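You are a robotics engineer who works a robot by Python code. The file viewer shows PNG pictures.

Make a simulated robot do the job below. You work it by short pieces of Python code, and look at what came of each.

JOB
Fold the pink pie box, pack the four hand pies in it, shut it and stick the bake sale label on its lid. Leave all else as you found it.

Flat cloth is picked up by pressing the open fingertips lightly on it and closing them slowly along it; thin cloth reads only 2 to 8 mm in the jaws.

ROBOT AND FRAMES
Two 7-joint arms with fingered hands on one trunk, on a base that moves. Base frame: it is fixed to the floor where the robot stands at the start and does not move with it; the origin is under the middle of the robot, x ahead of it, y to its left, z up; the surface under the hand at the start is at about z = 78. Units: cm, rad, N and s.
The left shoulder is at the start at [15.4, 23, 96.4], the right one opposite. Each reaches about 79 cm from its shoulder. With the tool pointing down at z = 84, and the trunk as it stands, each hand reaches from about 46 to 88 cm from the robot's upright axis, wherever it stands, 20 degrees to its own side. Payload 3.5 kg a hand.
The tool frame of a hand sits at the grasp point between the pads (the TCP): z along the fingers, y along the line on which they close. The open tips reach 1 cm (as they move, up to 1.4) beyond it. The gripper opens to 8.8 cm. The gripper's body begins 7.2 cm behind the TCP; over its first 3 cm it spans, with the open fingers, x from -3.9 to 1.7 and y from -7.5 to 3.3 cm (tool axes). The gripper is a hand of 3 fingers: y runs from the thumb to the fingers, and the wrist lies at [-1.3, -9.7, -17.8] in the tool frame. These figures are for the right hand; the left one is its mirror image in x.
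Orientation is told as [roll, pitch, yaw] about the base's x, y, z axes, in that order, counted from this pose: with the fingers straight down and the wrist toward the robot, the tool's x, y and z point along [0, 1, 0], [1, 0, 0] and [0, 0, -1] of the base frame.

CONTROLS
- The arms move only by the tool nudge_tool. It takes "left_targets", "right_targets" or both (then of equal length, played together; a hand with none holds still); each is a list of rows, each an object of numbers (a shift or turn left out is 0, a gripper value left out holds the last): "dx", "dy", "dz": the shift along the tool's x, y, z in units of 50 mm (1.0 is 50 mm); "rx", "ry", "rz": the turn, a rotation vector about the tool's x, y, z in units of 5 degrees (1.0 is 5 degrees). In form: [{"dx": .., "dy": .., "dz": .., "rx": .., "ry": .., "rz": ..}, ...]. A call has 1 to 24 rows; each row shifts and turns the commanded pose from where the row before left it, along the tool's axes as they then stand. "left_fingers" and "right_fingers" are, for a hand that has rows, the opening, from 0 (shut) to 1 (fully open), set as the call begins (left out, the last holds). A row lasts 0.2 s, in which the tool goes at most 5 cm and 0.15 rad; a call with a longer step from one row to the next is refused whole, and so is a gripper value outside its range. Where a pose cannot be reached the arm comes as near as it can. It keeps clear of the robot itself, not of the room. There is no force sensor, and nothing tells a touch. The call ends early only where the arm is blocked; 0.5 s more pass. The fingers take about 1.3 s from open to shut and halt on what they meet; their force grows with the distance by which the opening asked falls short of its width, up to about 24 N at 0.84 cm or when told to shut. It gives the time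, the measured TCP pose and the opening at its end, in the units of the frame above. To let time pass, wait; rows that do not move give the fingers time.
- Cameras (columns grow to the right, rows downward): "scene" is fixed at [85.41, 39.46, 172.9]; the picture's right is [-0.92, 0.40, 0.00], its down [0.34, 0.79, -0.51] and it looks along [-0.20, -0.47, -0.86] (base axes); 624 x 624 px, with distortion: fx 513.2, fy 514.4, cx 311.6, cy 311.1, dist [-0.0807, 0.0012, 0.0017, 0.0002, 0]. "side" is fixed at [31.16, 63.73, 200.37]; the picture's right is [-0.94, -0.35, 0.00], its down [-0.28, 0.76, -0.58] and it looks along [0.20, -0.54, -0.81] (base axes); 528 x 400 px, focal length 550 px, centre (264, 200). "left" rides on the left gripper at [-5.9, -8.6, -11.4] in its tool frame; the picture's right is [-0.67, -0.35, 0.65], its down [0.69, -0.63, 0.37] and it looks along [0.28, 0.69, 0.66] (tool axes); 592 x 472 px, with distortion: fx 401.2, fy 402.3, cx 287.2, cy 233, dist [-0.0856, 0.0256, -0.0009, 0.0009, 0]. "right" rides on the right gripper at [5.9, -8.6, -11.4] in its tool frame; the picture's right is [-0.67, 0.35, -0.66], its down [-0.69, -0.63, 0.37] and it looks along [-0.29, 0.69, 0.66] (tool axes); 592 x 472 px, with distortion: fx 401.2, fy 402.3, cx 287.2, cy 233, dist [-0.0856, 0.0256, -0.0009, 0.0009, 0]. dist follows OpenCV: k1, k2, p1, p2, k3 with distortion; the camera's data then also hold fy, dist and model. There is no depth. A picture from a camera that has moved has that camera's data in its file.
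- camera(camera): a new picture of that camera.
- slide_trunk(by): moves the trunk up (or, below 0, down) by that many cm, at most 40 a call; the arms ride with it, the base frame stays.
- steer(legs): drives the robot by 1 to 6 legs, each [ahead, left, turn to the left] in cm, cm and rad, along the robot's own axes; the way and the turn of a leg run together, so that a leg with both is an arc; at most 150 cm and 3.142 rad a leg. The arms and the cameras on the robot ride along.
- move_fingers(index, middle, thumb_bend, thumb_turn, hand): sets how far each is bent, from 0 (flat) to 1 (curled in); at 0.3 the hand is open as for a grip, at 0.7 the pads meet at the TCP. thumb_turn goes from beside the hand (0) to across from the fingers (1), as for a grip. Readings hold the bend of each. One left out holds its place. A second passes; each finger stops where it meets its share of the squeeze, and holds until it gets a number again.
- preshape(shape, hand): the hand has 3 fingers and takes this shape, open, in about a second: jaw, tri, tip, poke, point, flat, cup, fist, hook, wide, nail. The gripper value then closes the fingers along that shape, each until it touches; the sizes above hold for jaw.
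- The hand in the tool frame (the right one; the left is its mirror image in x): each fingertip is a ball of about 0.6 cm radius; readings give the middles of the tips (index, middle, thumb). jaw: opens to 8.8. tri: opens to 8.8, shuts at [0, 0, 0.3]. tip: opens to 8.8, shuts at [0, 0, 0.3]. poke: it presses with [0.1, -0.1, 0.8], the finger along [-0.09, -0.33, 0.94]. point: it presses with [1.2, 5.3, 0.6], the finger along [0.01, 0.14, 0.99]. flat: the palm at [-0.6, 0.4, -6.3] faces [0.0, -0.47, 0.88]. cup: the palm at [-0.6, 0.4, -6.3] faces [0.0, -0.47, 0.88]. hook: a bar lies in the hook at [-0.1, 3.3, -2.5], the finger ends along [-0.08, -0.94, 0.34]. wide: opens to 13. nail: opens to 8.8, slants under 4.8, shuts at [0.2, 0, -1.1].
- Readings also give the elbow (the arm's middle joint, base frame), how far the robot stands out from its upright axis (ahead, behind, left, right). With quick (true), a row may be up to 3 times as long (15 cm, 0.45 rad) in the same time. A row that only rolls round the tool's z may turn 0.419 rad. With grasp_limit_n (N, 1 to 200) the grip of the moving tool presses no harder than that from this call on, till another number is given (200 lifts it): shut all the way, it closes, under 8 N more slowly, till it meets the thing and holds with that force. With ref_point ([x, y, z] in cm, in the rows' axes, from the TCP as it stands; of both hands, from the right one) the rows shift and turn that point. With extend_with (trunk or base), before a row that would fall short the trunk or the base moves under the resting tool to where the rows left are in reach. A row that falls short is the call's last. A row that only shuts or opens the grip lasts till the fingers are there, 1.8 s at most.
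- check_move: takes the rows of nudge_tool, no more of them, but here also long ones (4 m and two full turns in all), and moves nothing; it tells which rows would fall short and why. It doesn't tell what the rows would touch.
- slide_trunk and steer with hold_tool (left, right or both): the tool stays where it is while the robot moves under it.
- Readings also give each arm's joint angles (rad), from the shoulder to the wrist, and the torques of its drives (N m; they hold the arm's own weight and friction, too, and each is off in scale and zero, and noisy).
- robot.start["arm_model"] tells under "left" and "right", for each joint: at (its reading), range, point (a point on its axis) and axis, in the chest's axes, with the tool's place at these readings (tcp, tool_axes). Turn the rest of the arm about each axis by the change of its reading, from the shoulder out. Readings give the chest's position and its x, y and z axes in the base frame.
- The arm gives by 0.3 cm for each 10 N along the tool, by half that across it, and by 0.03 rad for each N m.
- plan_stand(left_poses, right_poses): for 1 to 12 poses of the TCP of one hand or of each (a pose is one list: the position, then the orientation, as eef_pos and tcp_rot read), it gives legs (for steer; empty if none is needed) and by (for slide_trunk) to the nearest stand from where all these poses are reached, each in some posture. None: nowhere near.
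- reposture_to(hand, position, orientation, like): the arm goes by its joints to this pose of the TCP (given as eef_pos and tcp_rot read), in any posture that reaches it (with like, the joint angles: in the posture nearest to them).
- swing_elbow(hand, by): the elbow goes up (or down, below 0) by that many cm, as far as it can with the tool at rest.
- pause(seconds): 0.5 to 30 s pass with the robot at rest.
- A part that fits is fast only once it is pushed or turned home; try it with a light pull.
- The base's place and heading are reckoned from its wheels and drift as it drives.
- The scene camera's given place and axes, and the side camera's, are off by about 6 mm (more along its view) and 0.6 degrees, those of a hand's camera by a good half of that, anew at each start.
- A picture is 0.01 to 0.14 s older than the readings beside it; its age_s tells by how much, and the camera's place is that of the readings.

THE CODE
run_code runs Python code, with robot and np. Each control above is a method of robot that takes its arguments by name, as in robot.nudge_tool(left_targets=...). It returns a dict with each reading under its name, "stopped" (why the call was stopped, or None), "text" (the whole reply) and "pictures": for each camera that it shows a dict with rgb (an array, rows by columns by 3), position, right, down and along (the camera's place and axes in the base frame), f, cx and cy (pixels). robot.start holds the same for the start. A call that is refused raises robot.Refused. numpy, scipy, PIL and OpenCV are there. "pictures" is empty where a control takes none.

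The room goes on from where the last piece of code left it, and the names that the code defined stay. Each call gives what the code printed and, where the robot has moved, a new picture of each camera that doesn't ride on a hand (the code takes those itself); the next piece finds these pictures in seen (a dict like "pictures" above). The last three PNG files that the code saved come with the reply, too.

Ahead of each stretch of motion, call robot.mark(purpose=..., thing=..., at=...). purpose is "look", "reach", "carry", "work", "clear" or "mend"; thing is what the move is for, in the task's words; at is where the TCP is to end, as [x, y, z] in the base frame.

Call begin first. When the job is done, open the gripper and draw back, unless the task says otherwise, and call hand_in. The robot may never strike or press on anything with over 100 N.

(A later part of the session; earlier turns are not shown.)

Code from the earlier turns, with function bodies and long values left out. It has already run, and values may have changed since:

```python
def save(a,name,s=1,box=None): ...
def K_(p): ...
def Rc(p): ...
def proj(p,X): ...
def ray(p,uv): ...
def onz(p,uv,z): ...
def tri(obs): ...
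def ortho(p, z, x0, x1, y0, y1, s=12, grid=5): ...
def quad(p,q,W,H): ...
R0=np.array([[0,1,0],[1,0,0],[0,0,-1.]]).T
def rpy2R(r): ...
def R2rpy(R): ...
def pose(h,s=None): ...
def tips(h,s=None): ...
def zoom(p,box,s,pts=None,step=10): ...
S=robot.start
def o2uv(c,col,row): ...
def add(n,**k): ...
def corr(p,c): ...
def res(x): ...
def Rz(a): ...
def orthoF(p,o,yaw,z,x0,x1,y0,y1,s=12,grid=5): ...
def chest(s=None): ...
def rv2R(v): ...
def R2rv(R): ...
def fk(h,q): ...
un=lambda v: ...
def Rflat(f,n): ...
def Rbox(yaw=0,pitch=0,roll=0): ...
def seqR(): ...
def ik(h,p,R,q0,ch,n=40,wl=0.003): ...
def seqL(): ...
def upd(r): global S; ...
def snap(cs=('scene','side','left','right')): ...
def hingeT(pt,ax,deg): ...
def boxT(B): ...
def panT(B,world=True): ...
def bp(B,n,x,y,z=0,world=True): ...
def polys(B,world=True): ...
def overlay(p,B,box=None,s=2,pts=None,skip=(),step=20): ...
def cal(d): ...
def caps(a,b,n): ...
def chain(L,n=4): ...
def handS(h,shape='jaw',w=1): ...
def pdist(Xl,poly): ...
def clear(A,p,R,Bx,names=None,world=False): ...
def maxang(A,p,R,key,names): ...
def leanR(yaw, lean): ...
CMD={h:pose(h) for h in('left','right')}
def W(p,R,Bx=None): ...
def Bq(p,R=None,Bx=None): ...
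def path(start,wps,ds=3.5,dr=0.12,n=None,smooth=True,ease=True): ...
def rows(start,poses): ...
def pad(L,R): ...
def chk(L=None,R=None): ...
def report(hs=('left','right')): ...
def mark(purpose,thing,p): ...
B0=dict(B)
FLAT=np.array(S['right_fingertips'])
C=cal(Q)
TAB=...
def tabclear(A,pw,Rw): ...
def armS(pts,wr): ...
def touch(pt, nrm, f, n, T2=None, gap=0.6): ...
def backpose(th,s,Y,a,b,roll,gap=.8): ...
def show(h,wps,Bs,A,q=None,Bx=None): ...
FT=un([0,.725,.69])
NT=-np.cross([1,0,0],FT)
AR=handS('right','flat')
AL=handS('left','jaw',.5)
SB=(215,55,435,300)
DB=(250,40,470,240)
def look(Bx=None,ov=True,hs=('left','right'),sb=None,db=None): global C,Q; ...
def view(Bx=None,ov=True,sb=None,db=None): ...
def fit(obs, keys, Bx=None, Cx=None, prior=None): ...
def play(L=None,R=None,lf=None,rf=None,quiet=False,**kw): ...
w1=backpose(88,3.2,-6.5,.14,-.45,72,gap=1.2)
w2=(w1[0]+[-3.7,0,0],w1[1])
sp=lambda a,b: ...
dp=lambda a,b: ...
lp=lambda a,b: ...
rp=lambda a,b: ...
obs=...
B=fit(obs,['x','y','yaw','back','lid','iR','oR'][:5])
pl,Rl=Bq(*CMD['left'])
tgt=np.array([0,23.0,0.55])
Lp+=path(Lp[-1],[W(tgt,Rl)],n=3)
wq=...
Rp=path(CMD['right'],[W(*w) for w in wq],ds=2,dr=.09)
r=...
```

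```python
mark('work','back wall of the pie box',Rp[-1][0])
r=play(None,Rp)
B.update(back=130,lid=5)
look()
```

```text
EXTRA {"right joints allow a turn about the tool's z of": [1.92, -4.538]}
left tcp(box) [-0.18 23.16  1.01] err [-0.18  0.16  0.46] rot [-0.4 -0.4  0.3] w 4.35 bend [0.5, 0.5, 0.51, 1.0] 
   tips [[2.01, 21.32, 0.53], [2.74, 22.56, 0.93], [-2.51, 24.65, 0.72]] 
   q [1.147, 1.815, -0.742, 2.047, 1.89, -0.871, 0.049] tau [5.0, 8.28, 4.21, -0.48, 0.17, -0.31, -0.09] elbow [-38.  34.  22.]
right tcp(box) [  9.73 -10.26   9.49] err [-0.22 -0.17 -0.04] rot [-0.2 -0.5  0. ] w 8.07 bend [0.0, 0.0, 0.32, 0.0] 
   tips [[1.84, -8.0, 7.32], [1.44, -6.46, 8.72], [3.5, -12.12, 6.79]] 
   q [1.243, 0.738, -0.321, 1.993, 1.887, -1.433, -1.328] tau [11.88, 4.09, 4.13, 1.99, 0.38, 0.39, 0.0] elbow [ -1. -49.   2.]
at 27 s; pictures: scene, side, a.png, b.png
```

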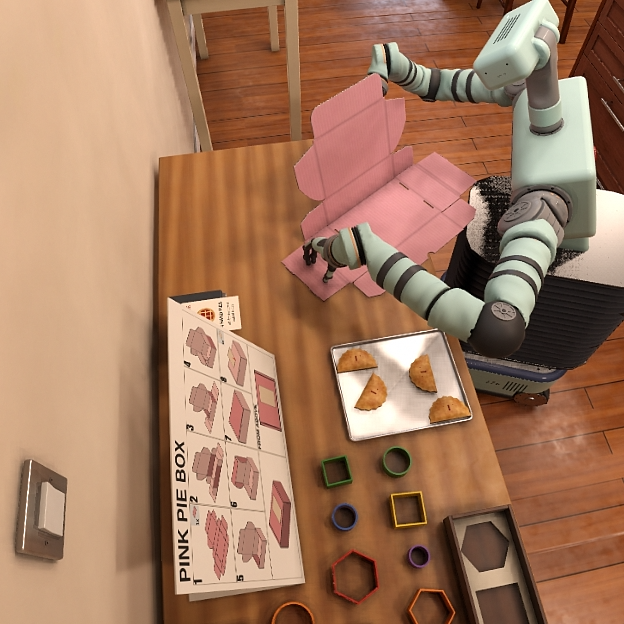

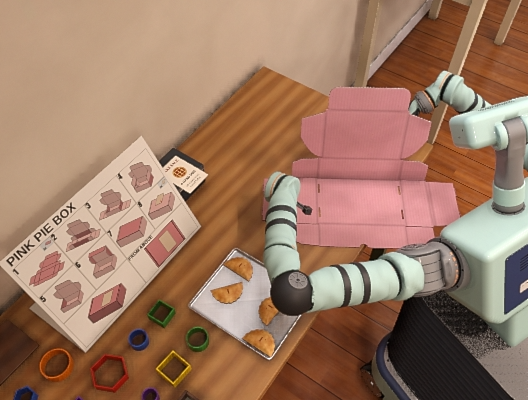

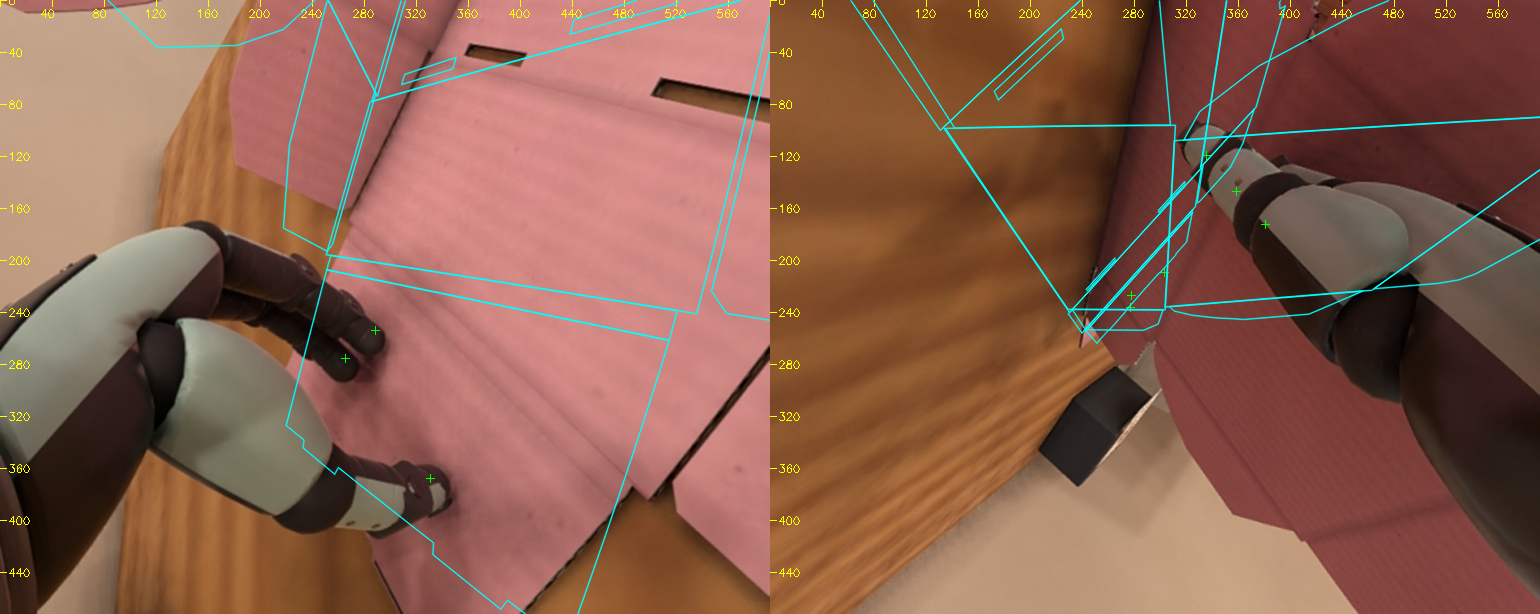

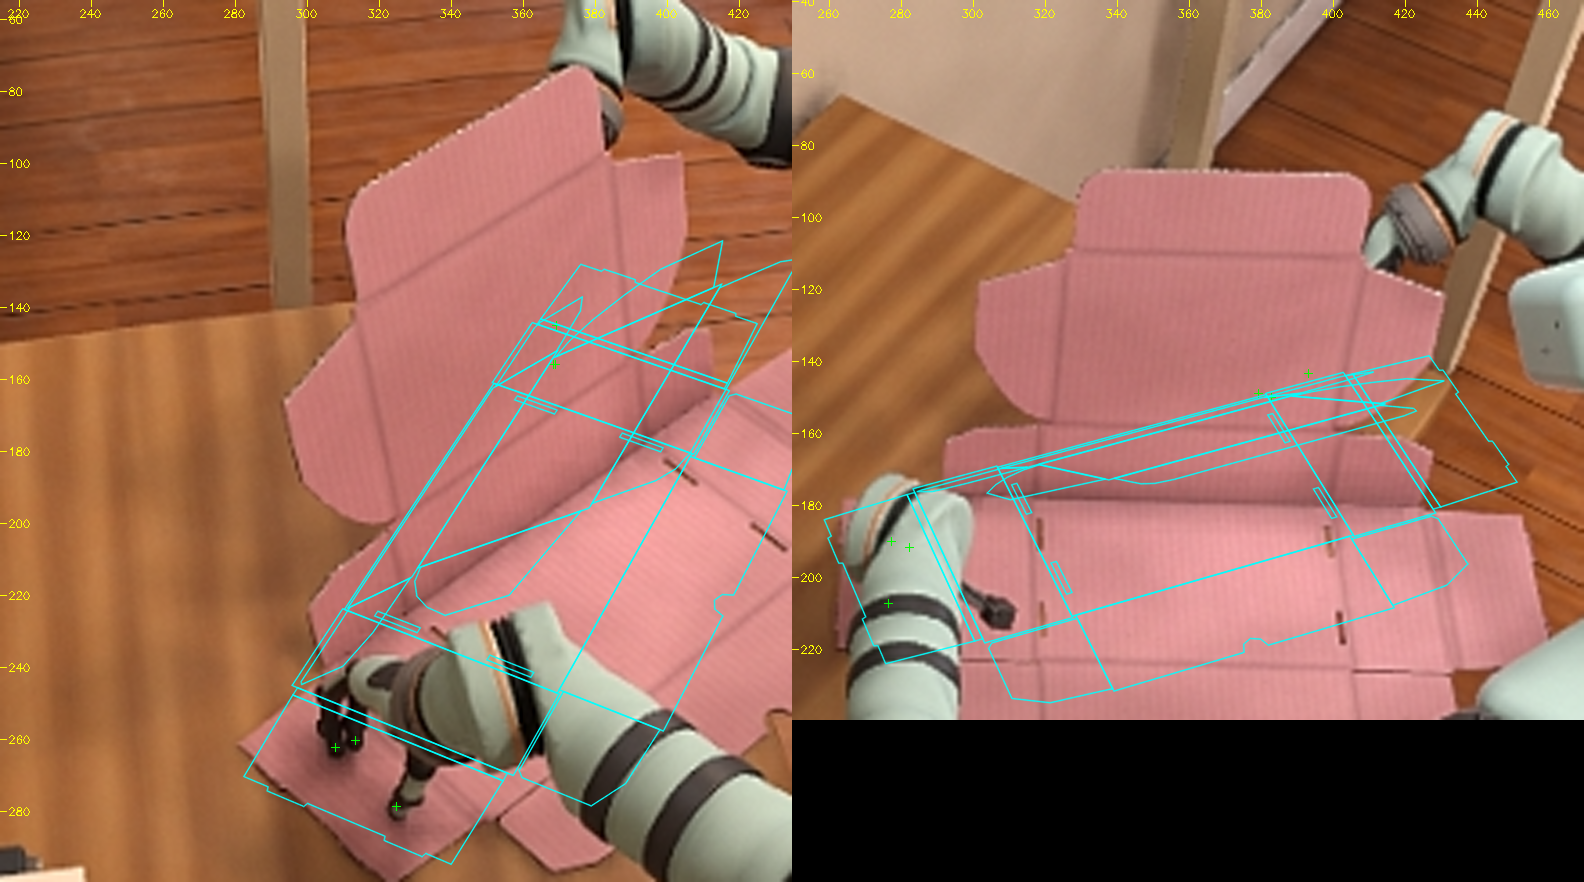

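```python
obs=[('scene','base',4.05,-11.18,sp(681,472)),('scene','base',-4.05,-11.18,sp(769,536)),('scene','iL',7.1,26.5,sp(238,744)),
('side','base',4.05,-11.18,dp(1329,541)),('side','base',-4.05,-11.18,dp(1341,627)),('side','base',4.05,11.18,dp(1039,534)),('side','base',-4.05,11.18,dp(1043,619)),('side','iR',7.1,-26.5,dp(1522,517)),
('left','base',4.05,11.18,lp(496,54)),('scene','flL',26.8,17,sp(285,402)),('scene','flR',26.8,-17,sp(682,153)),('side','flL',26.8,17,dp(980,283)),('side','flR',26.8,-17,dp(1443,295)),
('scene','eBR',12.95,-18.8,sp(709,330)),('side','eBL',12.95,18.8,dp(945,439)),('side','eBR',12.95,-18.8,dp(1432,452))]
B=fit(obs,['x','y','yaw','back','lid'],dict(B,yaw=-70,back=75))
report(); print(sorted(clear(AR,*Bq(*pose('right')),B).items(),key=lambda k:k[1][0])[:3])
print('table',Bq(np.c_[TAB,np.full(4,78.4)]).round(1),'robot',Bq([-6.78,-12.9,78.4]))
view(sb=(260,55,490,310))
save(ortho(C['scene'],78.4,0,90,-75,25,s=11),'c.png')
```

```text
{'x': np.float64(37.48), 'y': np.float64(-28.27), 'yaw': np.float64(-71.32), 'back': np.float64(73.72), 'lid': np.float64(1.71)} res [-0.8  0.5 -0.6  1.2 -0.3 -0.6 -0.3  0.3 -0.2  0.5 -0.  -0.  -0.7  0.5
 -0.6 -0.8  1.2 -1.5 -1.   0.9  0.1 -0.4 -2.   0.1  2.3 -0.3  0.4 -1.
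 -0.8 -0.1  1.2 -0.4]
left tcp(box) [-0.75 22.2   1.01] err [-0.23  0.09  0.46] rot [-0.2 -0.5  0.3] w 4.35 bend [0.5, 0.5, 0.51, 1.0] 
   tips [[1.95, 21.26, 0.53], [2.19, 22.68, 0.93], [-3.46, 22.77, 0.72]] 
   q [1.147, 1.815, -0.742, 2.047, 1.89, -0.871, 0.049] tau [5.0, 8.28, 4.21, -0.48, 0.17, -0.31, -0.09] elbow [-40.  19.  22.]
right tcp(box) [20.38 -5.53  9.49] err [-0.15 -0.24 -0.04] rot [ 0.  -0.6  0. ] w 8.07 bend [0.0, 0.0, 0.32, 0.0] 
   tips [[12.2, -6.22, 7.32], [11.28, -4.91, 8.72], [15.22, -9.47, 6.79]] 
   q [1.243, 0.738, -0.321, 1.993, 1.887, -1.433, -1.328] tau [11.88, 4.09, 4.13, 1.99, 0.38, 0.39, 0.0] elbow [ 24. -45.   2.]
[('lid', (0.46, 17)), ('back', (2.0, 17)), ('flR', (2.68, 11))]
table [[ 21.1 -23.2  -0. ]
 [ 54.8  28.3  -0. ]
 [-62.2 105.   -0. ]
 [-95.9  53.6  -0. ]] robot [-28.74036065 -37.00203025  -0.05      ]
at 27 s; pictures: a.png, b.png, c.png
```

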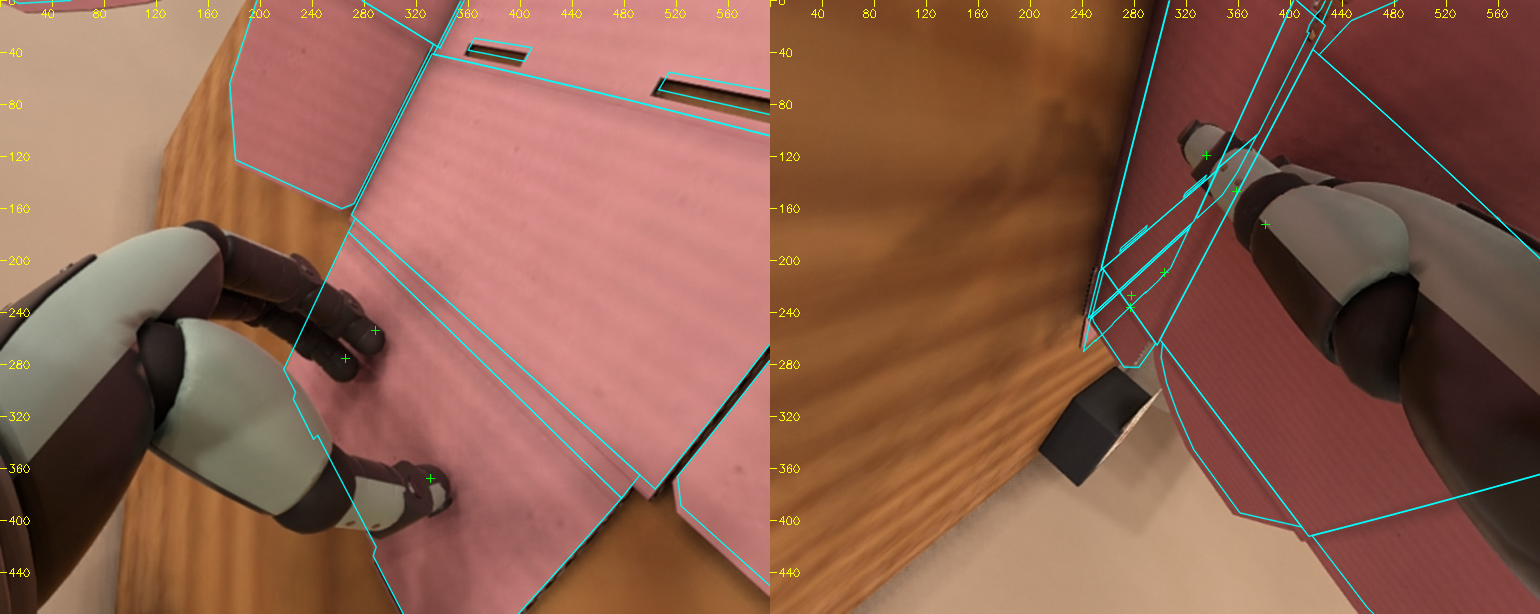

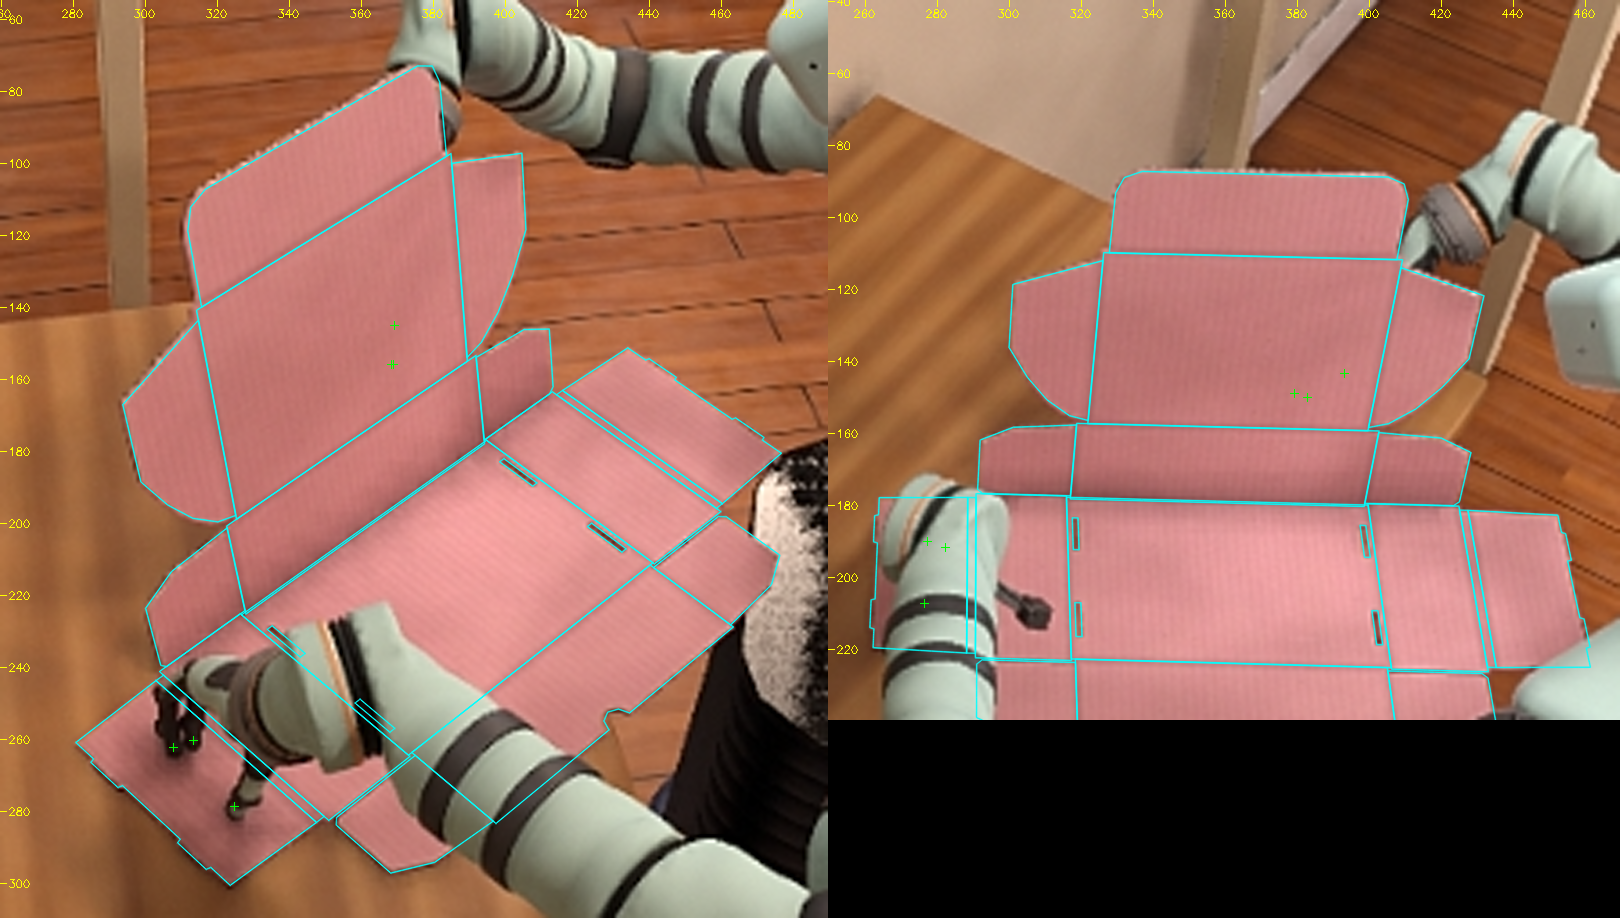

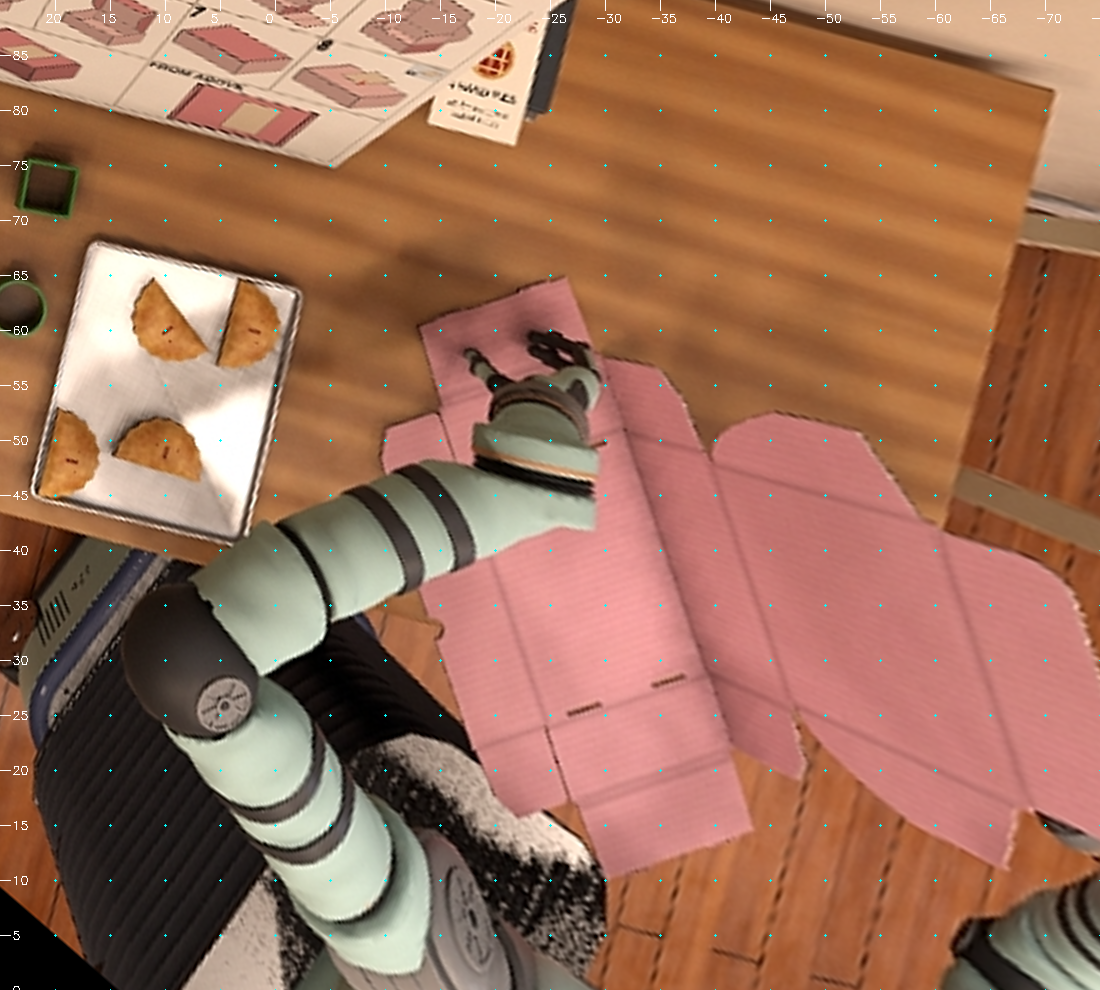

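```python
def fl(tip,f,n): 
    R=Rflat(f,n); return np.array(tip,float)-R@FLAT[:2].mean(0),R
pc,Rc_=Bq(*CMD['right']); print(Rc_@FT,Rc_@NT)
wq=[fl((14,-9,5),(-.5,.8,-.3),(-.75,-.3,.45)),fl((15.5,-15,3.3),(-.35,.9,-.25),(-.6,0,.7)),fl((16,-21.5,3.3),(-.25,.92,-.25),(-.45,0,.85))]
show('right',wq,[dict(B,back=a) for a in(50,40,30)],AR)
Rp=path(CMD['right'],[W(*w) for w in wq],ds=2,dr=.09)
r=chk(None,Rp)
if 'every row is in reach' in r:
    mark('mend','pink pie box',Rp[-1][0])
    r=play(None,Rp)
    SB=(230,55,480,310); DB=(250,50,470,260)
    B['back']=45
    look()
```

```text
[-0.49129303  0.747125   -0.44770011] [-0.86048016 -0.49596165  0.11660161]
[ 22.3 -10.6   3. ] [('lid', (0.44, 17)), ('flR', (0.98, 14)), ('back', (1.13, 17))] tab (2.5, 25) ik 0.0 [ 1.   0.8 -0.2  2.   2.  -1.3 -1.2]
[ 21.8 -19.1  -1. ] [('flR', (1.7, 17)), ('eBR', (2.07, 8)), ('back', (3.28, 17))] tab (1.16, 25) ik 0.0 [ 0.6  0.9 -0.   2.2  1.9 -1.2 -0.9]
[ 20.8 -26.7  -1.7] [('eBR', (3.99, 8)), ('flR', (4.72, 17)), ('iR', (7.21, 25))] tab (3.32, 8) ik 0.0 [ 0.3  1.   0.2  2.3  2.  -1.2 -0.7]
every row is in reach
right fingertips at the last pose, as now bent (base frame): [[21.0, -49.9, 81.2], [22.8, -50.6, 82.0], [16.8, -50.7, 80.2]]
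EXTRA {"right joints allow a turn about the tool's z of": [0.524, -2.793]}
left tcp(box) [-0.71 22.21  1.  ] err [-0.18  0.09  0.45] rot [-0.3 -0.5  0.3] w 4.32 bend [0.5, 0.5, 0.51, 1.0] 
   tips [[1.99, 21.32, 0.66], [2.23, 22.69, 0.91], [-3.42, 22.77, 0.72]] 
   q [1.147, 1.812, -0.744, 2.044, 1.887, -0.874, 0.051] tau [5.09, 8.15, 4.33, -0.06, 0.34, -0.34, -0.04] elbow [-39.  19.  22.]
right tcp(box) [ 20.77 -27.01  -1.93] err [-0.04 -0.28 -0.25] rot [ 0.1 -0.6  0.1] w 8.07 bend [0.0, 0.0, 0.32, 0.0] 
   tips [[15.16, -22.52, 2.59], [16.48, -21.01, 3.34], [14.68, -26.85, 1.59]] 
   q [0.272, 1.018, 0.22, 2.339, 2.028, -1.1, -0.787] tau [3.45, 7.3, 4.58, 2.43, 0.27, 0.44, 0.0] elbow [ 13. -68.  -1.]
at 31 s; pictures: scene, side, a.png, b.png
```

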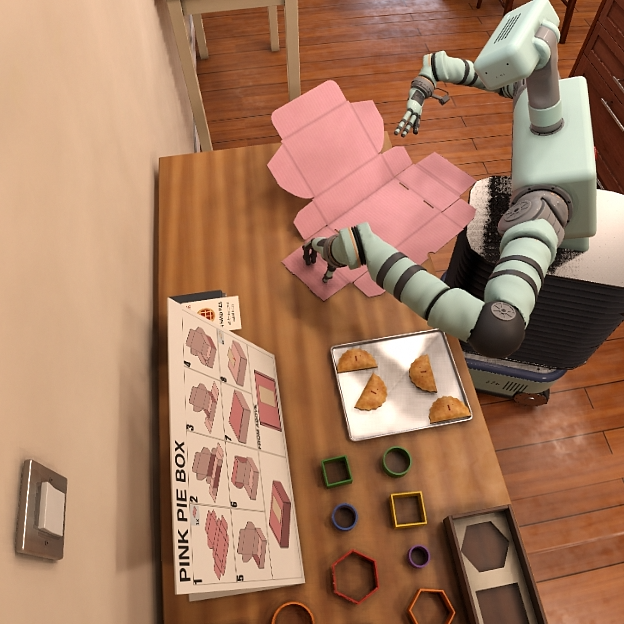

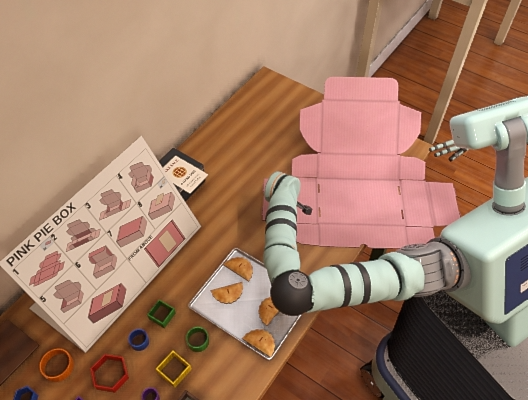

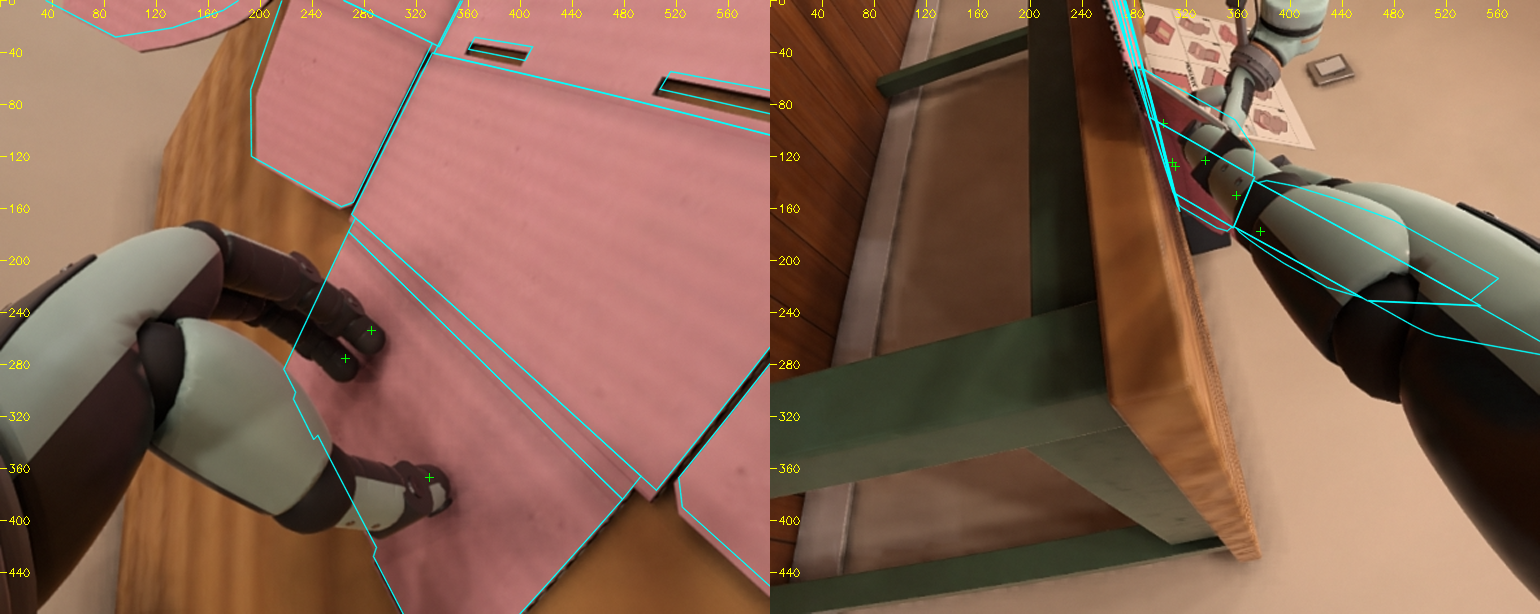

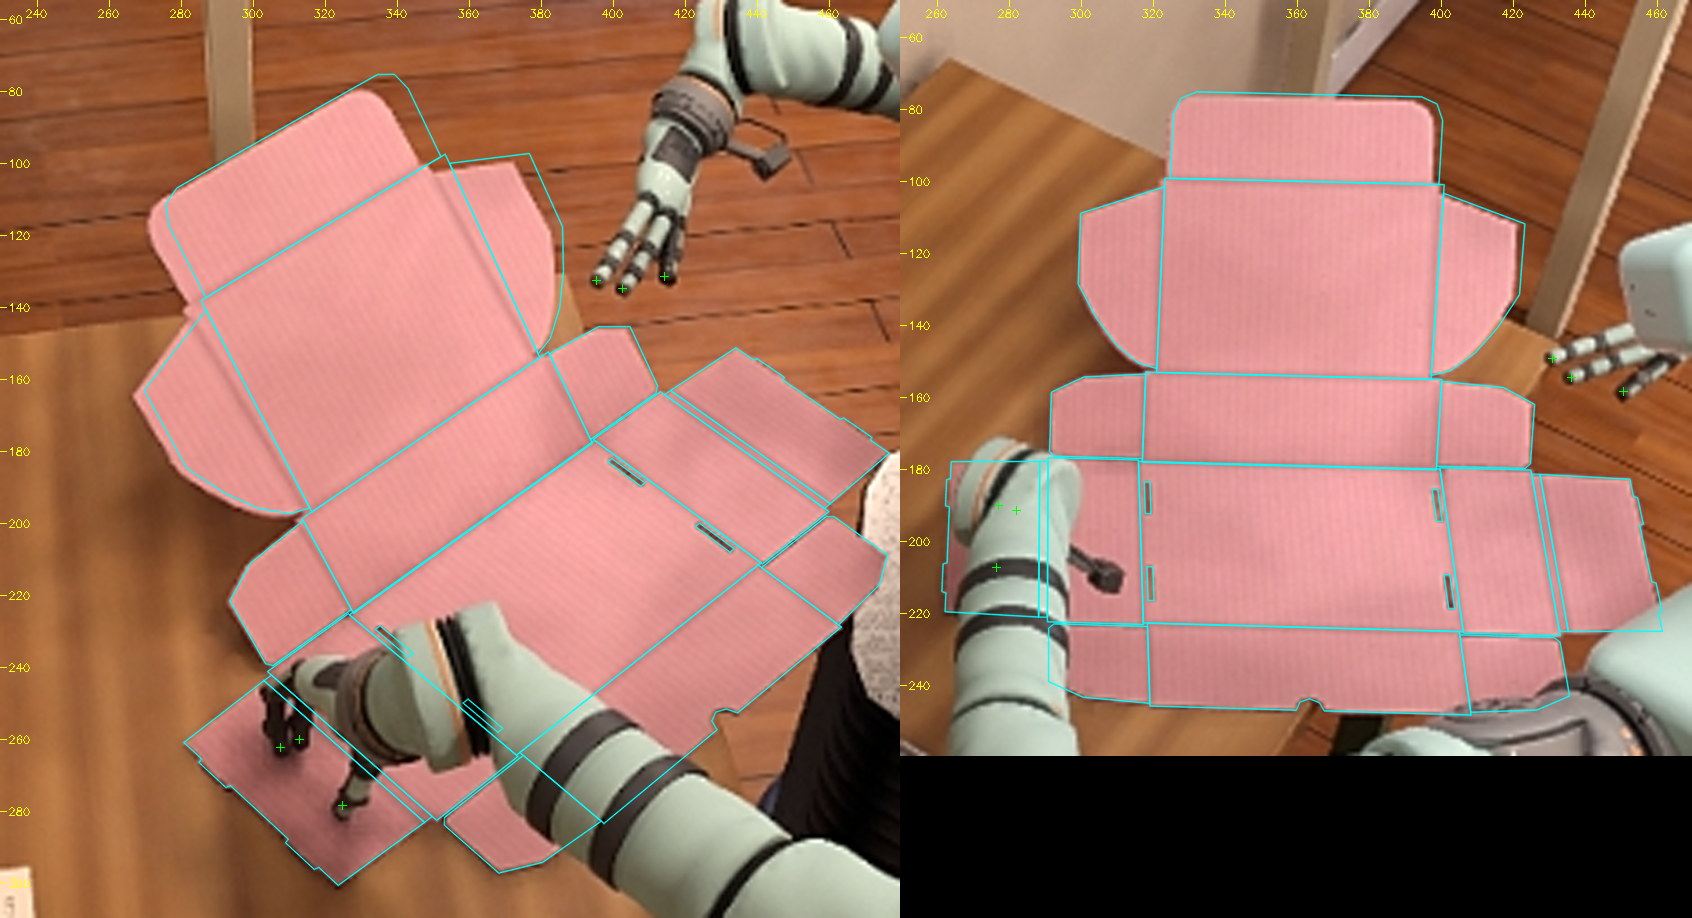

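```python
B.update(back=43,lid=-2)
mark('mend','pink pie box',pose('right')[0])
r=upd(robot.steer(legs=[[-7,7,0]],hold_tool='both'))
print({k:v for k,v in r.items() if k not in robot.start}, S['robot x, y, heading'])
report()
look()
```

```text
{} [-7.72, -3.4, -0.639]
left tcp(box) [-0.73 22.21  1.01] err [-0.2   0.1   0.46] rot [-0.3 -0.5  0.4] w 4.27 bend [0.5, 0.5, 0.51, 1.0] 
   tips [[1.8, 21.36, 0.56], [2.21, 22.7, 0.92], [-3.44, 22.77, 0.73]] 
   q [1.382, 1.421, -0.799, 1.855, 1.726, -1.178, 0.295] tau [9.02, 6.18, 4.62, 0.4, 0.42, -0.07, 0.02] elbow [-40.  23.  16.]
right tcp(box) [ 20.81 -26.94  -1.92] err [ 0.01 -0.21 -0.24] rot [-0.  -0.5 -0.1] w 8.07 bend [0.0, 0.0, 0.32, 0.0] 
   tips [[15.22, -22.43, 2.61], [16.56, -20.92, 3.35], [14.73, -26.76, 1.61]] 
   q [0.417, 1.058, 0.223, 1.97, 2.297, -1.271, -0.995] tau [5.45, 9.92, 5.22, 2.8, 0.36, 0.46, 0.03] elbow [  6. -65.   0.]
at 34 s; pictures: scene, side, a.png, b.png
```

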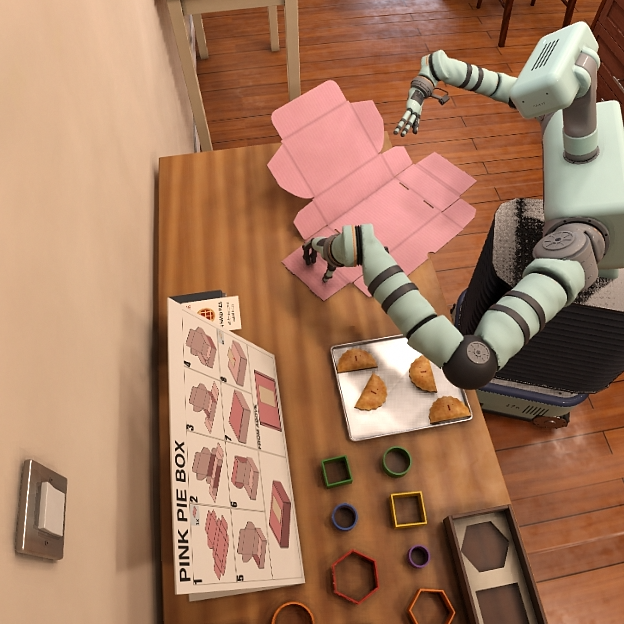

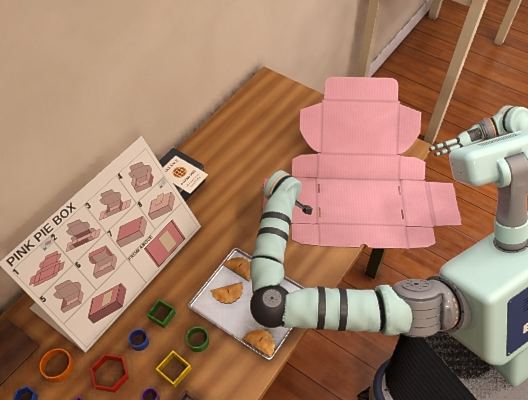

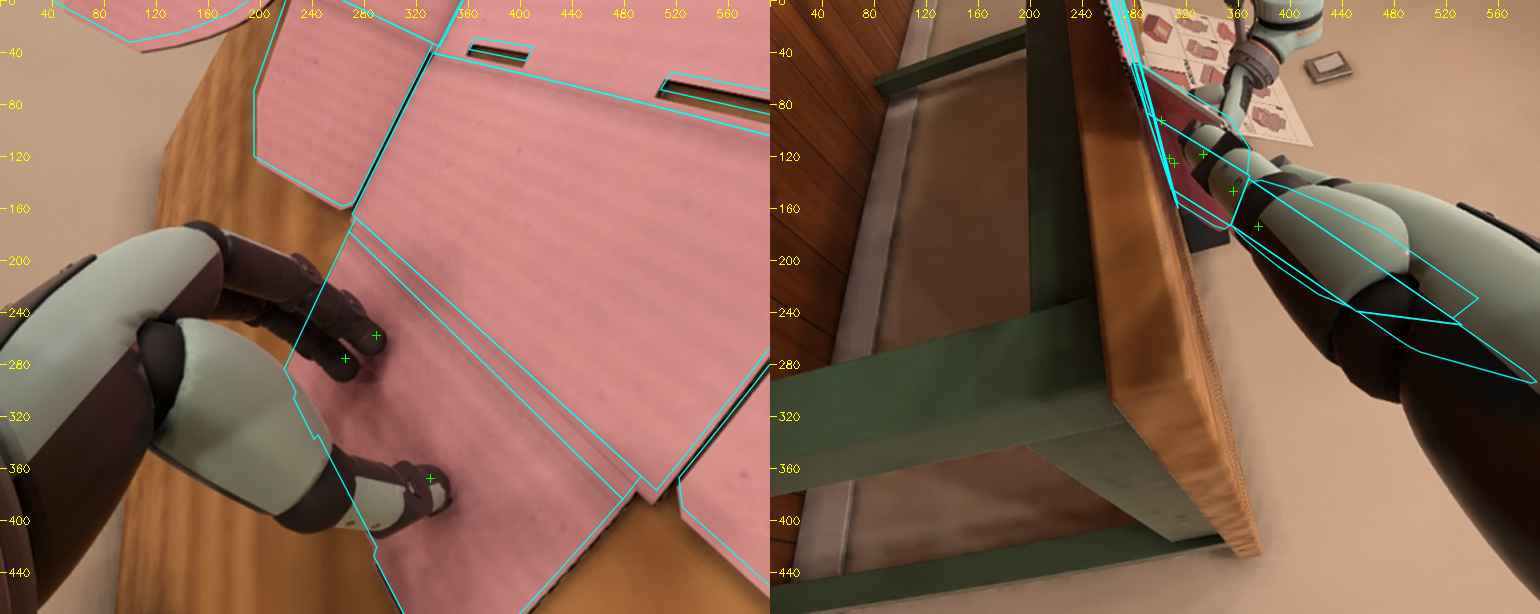

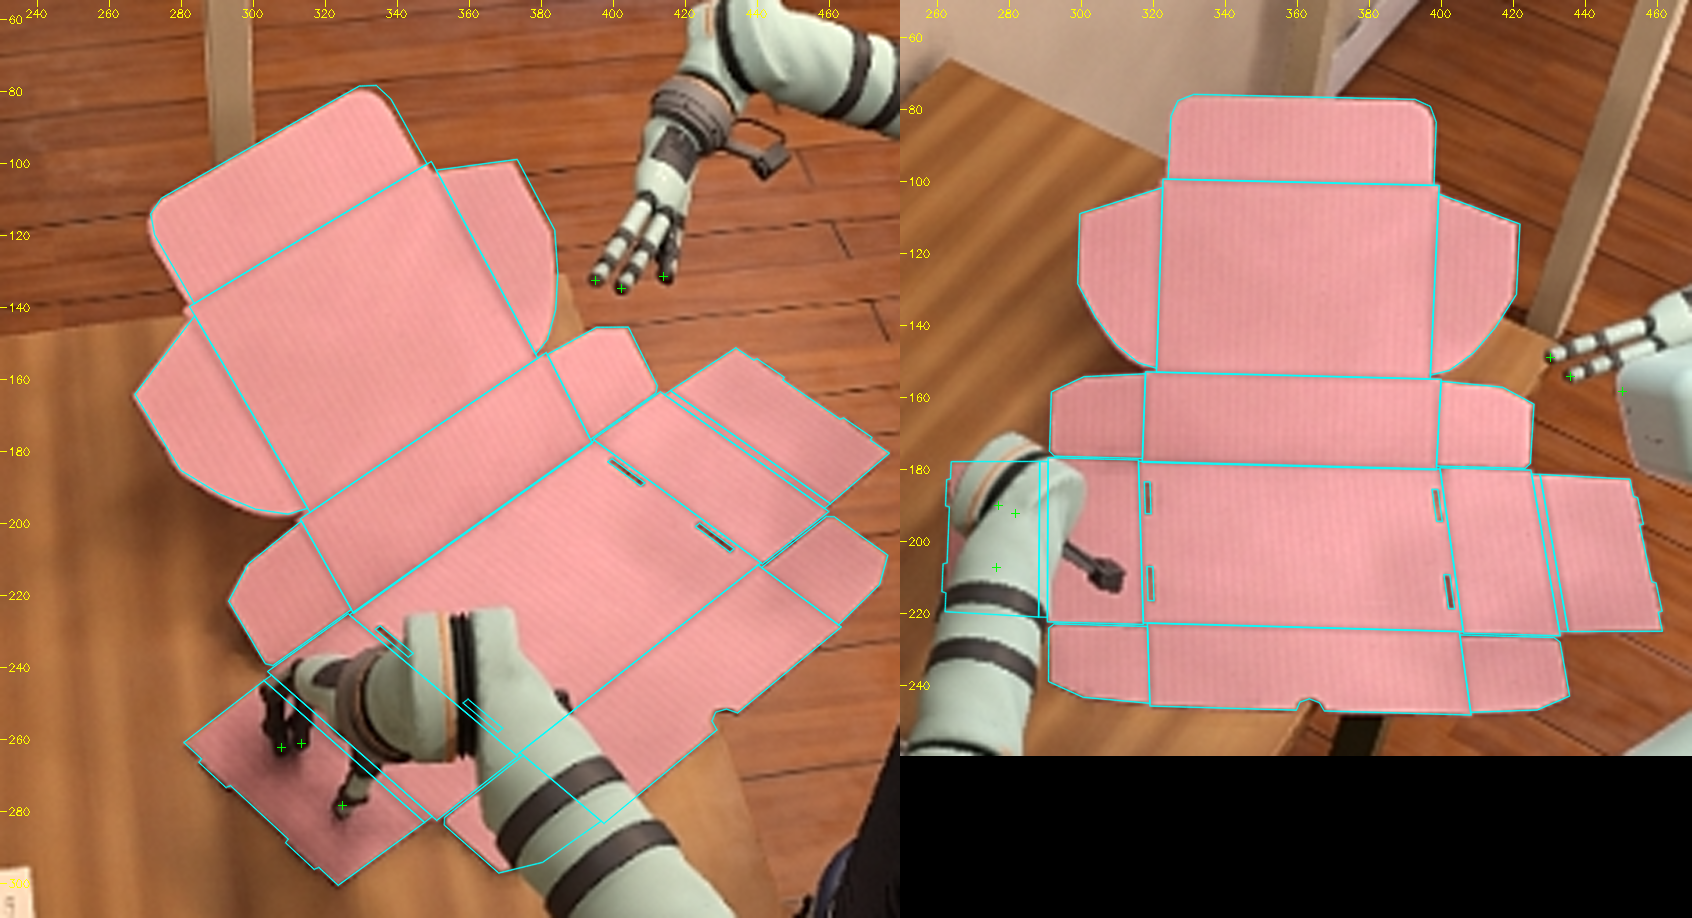

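```python
def flm(tip,f,n,i=1):
    R=Rflat(f,n); return np.array(tip,float)-R@FLAT[i],R
f_=(-.15,.85,-.5); n_=(-.1,0,1)
wq=[flm((12.5,-20.5,6.6),(-.2,.9,-.35),(-.3,0,1)),flm((8.3,-14,5),f_,n_),flm((7.6,-10,1.3),f_,n_)]
show('right',wq,[B]*3,AR)
piv=W((1.95,21.26,0),R0)[0]
def swing(pR,deg):
    R=Rz(np.radians(deg)); return piv+R@(pR[0]-piv),R@pR[1]
w0=W(*wq[-1])
Rp=path(CMD['right'],[W(*w) for w in wq],ds=2.5); print([min(v[0] for v in clear(AR,*Bq(p,R),B).values()) for p,R in Rp])
Rp2=path(Rp[-1],[swing(w0,a) for a in(8,16,25)],ds=1.5)
Lp=path(CMD['left'],[(CMD['left'][0]+[0,0,.15],CMD['left'][1])],n=2)
r=chk(Lp,Rp+Rp2)
if 'every row is in reach' in r:
    mark('mend','pink pie box',Rp2[-1][0])
    r=play(Lp,Rp+Rp2)
    c2=piv+Rz(np.radians(24))@(np.array([B['x'],B['y'],B['z']])-piv); B1=dict(B,x=c2[0],y=c2[1],yaw=B['yaw']+24)
    look(B1)
```

```text
[ 15.3 -27.6   1.7] [('eBR', (2.94, 17)), ('flR', (5.4, 17)), ('iR', (5.87, 25))] tab (6.67, 17) ik 0.0 [ 0.3  1.2  0.3  2.2  2.2 -1.2 -0.6]
[  9.6 -22.2   1.3] [('eBR', (2.57, 17)), ('back', (3.41, 17)), ('oR', (4.43, 17))] tab (4.63, 17) ik 0.0 [ 0.7  1.3 -0.1  2.4  1.9 -1.2  0.1]
[  8.9 -18.2  -2.4] [('back', (0.34, 17)), ('base', (0.7, 17)), ('eBR', (0.73, 16))] tab (0.93, 17) ik 0.0 [ 0.8  1.1 -0.3  2.3  1.7 -1.3  0.2]
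[4.05, 3.62, 2.97, 2.02, 2.37, 2.61, 2.38, 1.14, 0.34]
every row is in reach
left fingertips at the last pose, as now bent (base frame): [[58.3, -23.2, 79.1], [59.6, -23.1, 79.5], [57.9, -17.7, 79.2]]
right fingertips at the last pose, as now bent (base frame): [[37.2, -48.7, 79.6], [39.3, -49.0, 79.5], [33.1, -50.4, 80.4]]
EXTRA {"left joints allow a turn about the tool's z of": [1.745, -1.745], "right joints allow a turn about the tool's z of": [2.793, -0.873]}
left tcp(box) [-0.63 22.27  1.09] err [-0.11  0.15  0.39] rot [-0.3 -0.4  0.3] w 4.46 bend [0.49, 0.5, 0.5, 1.0] 
   tips [[2.18, 21.31, 0.64], [2.31, 22.75, 1.0], [-3.53, 22.81, 0.8]] 
   q [1.384, 1.424, -0.796, 1.859, 1.731, -1.182, 0.297] tau [14.11, 8.21, 8.81, -0.22, 0.17, 0.21, -0.01] elbow [-40.  23.  16.]
right tcp(box) [ 24.98 -11.72  -2.57] err [ 0.08 -0.15 -0.12] rot [ 0.  -0.3  0. ] w 8.07 bend [0.0, 0.0, 0.32, 0.0] 
   tips [[19.22, -6.75, 1.22], [20.28, -4.81, 1.18], [19.6, -11.15, 1.93]] 
   q [1.354, 0.927, -0.559, 1.274, 2.405, -1.649, -0.709] tau [13.53, 7.07, 5.5, 2.59, 0.25, 0.39, -0.01] elbow [ 17. -46.   7.]
at 38 s; pictures: scene, side, a.png, b.png
```

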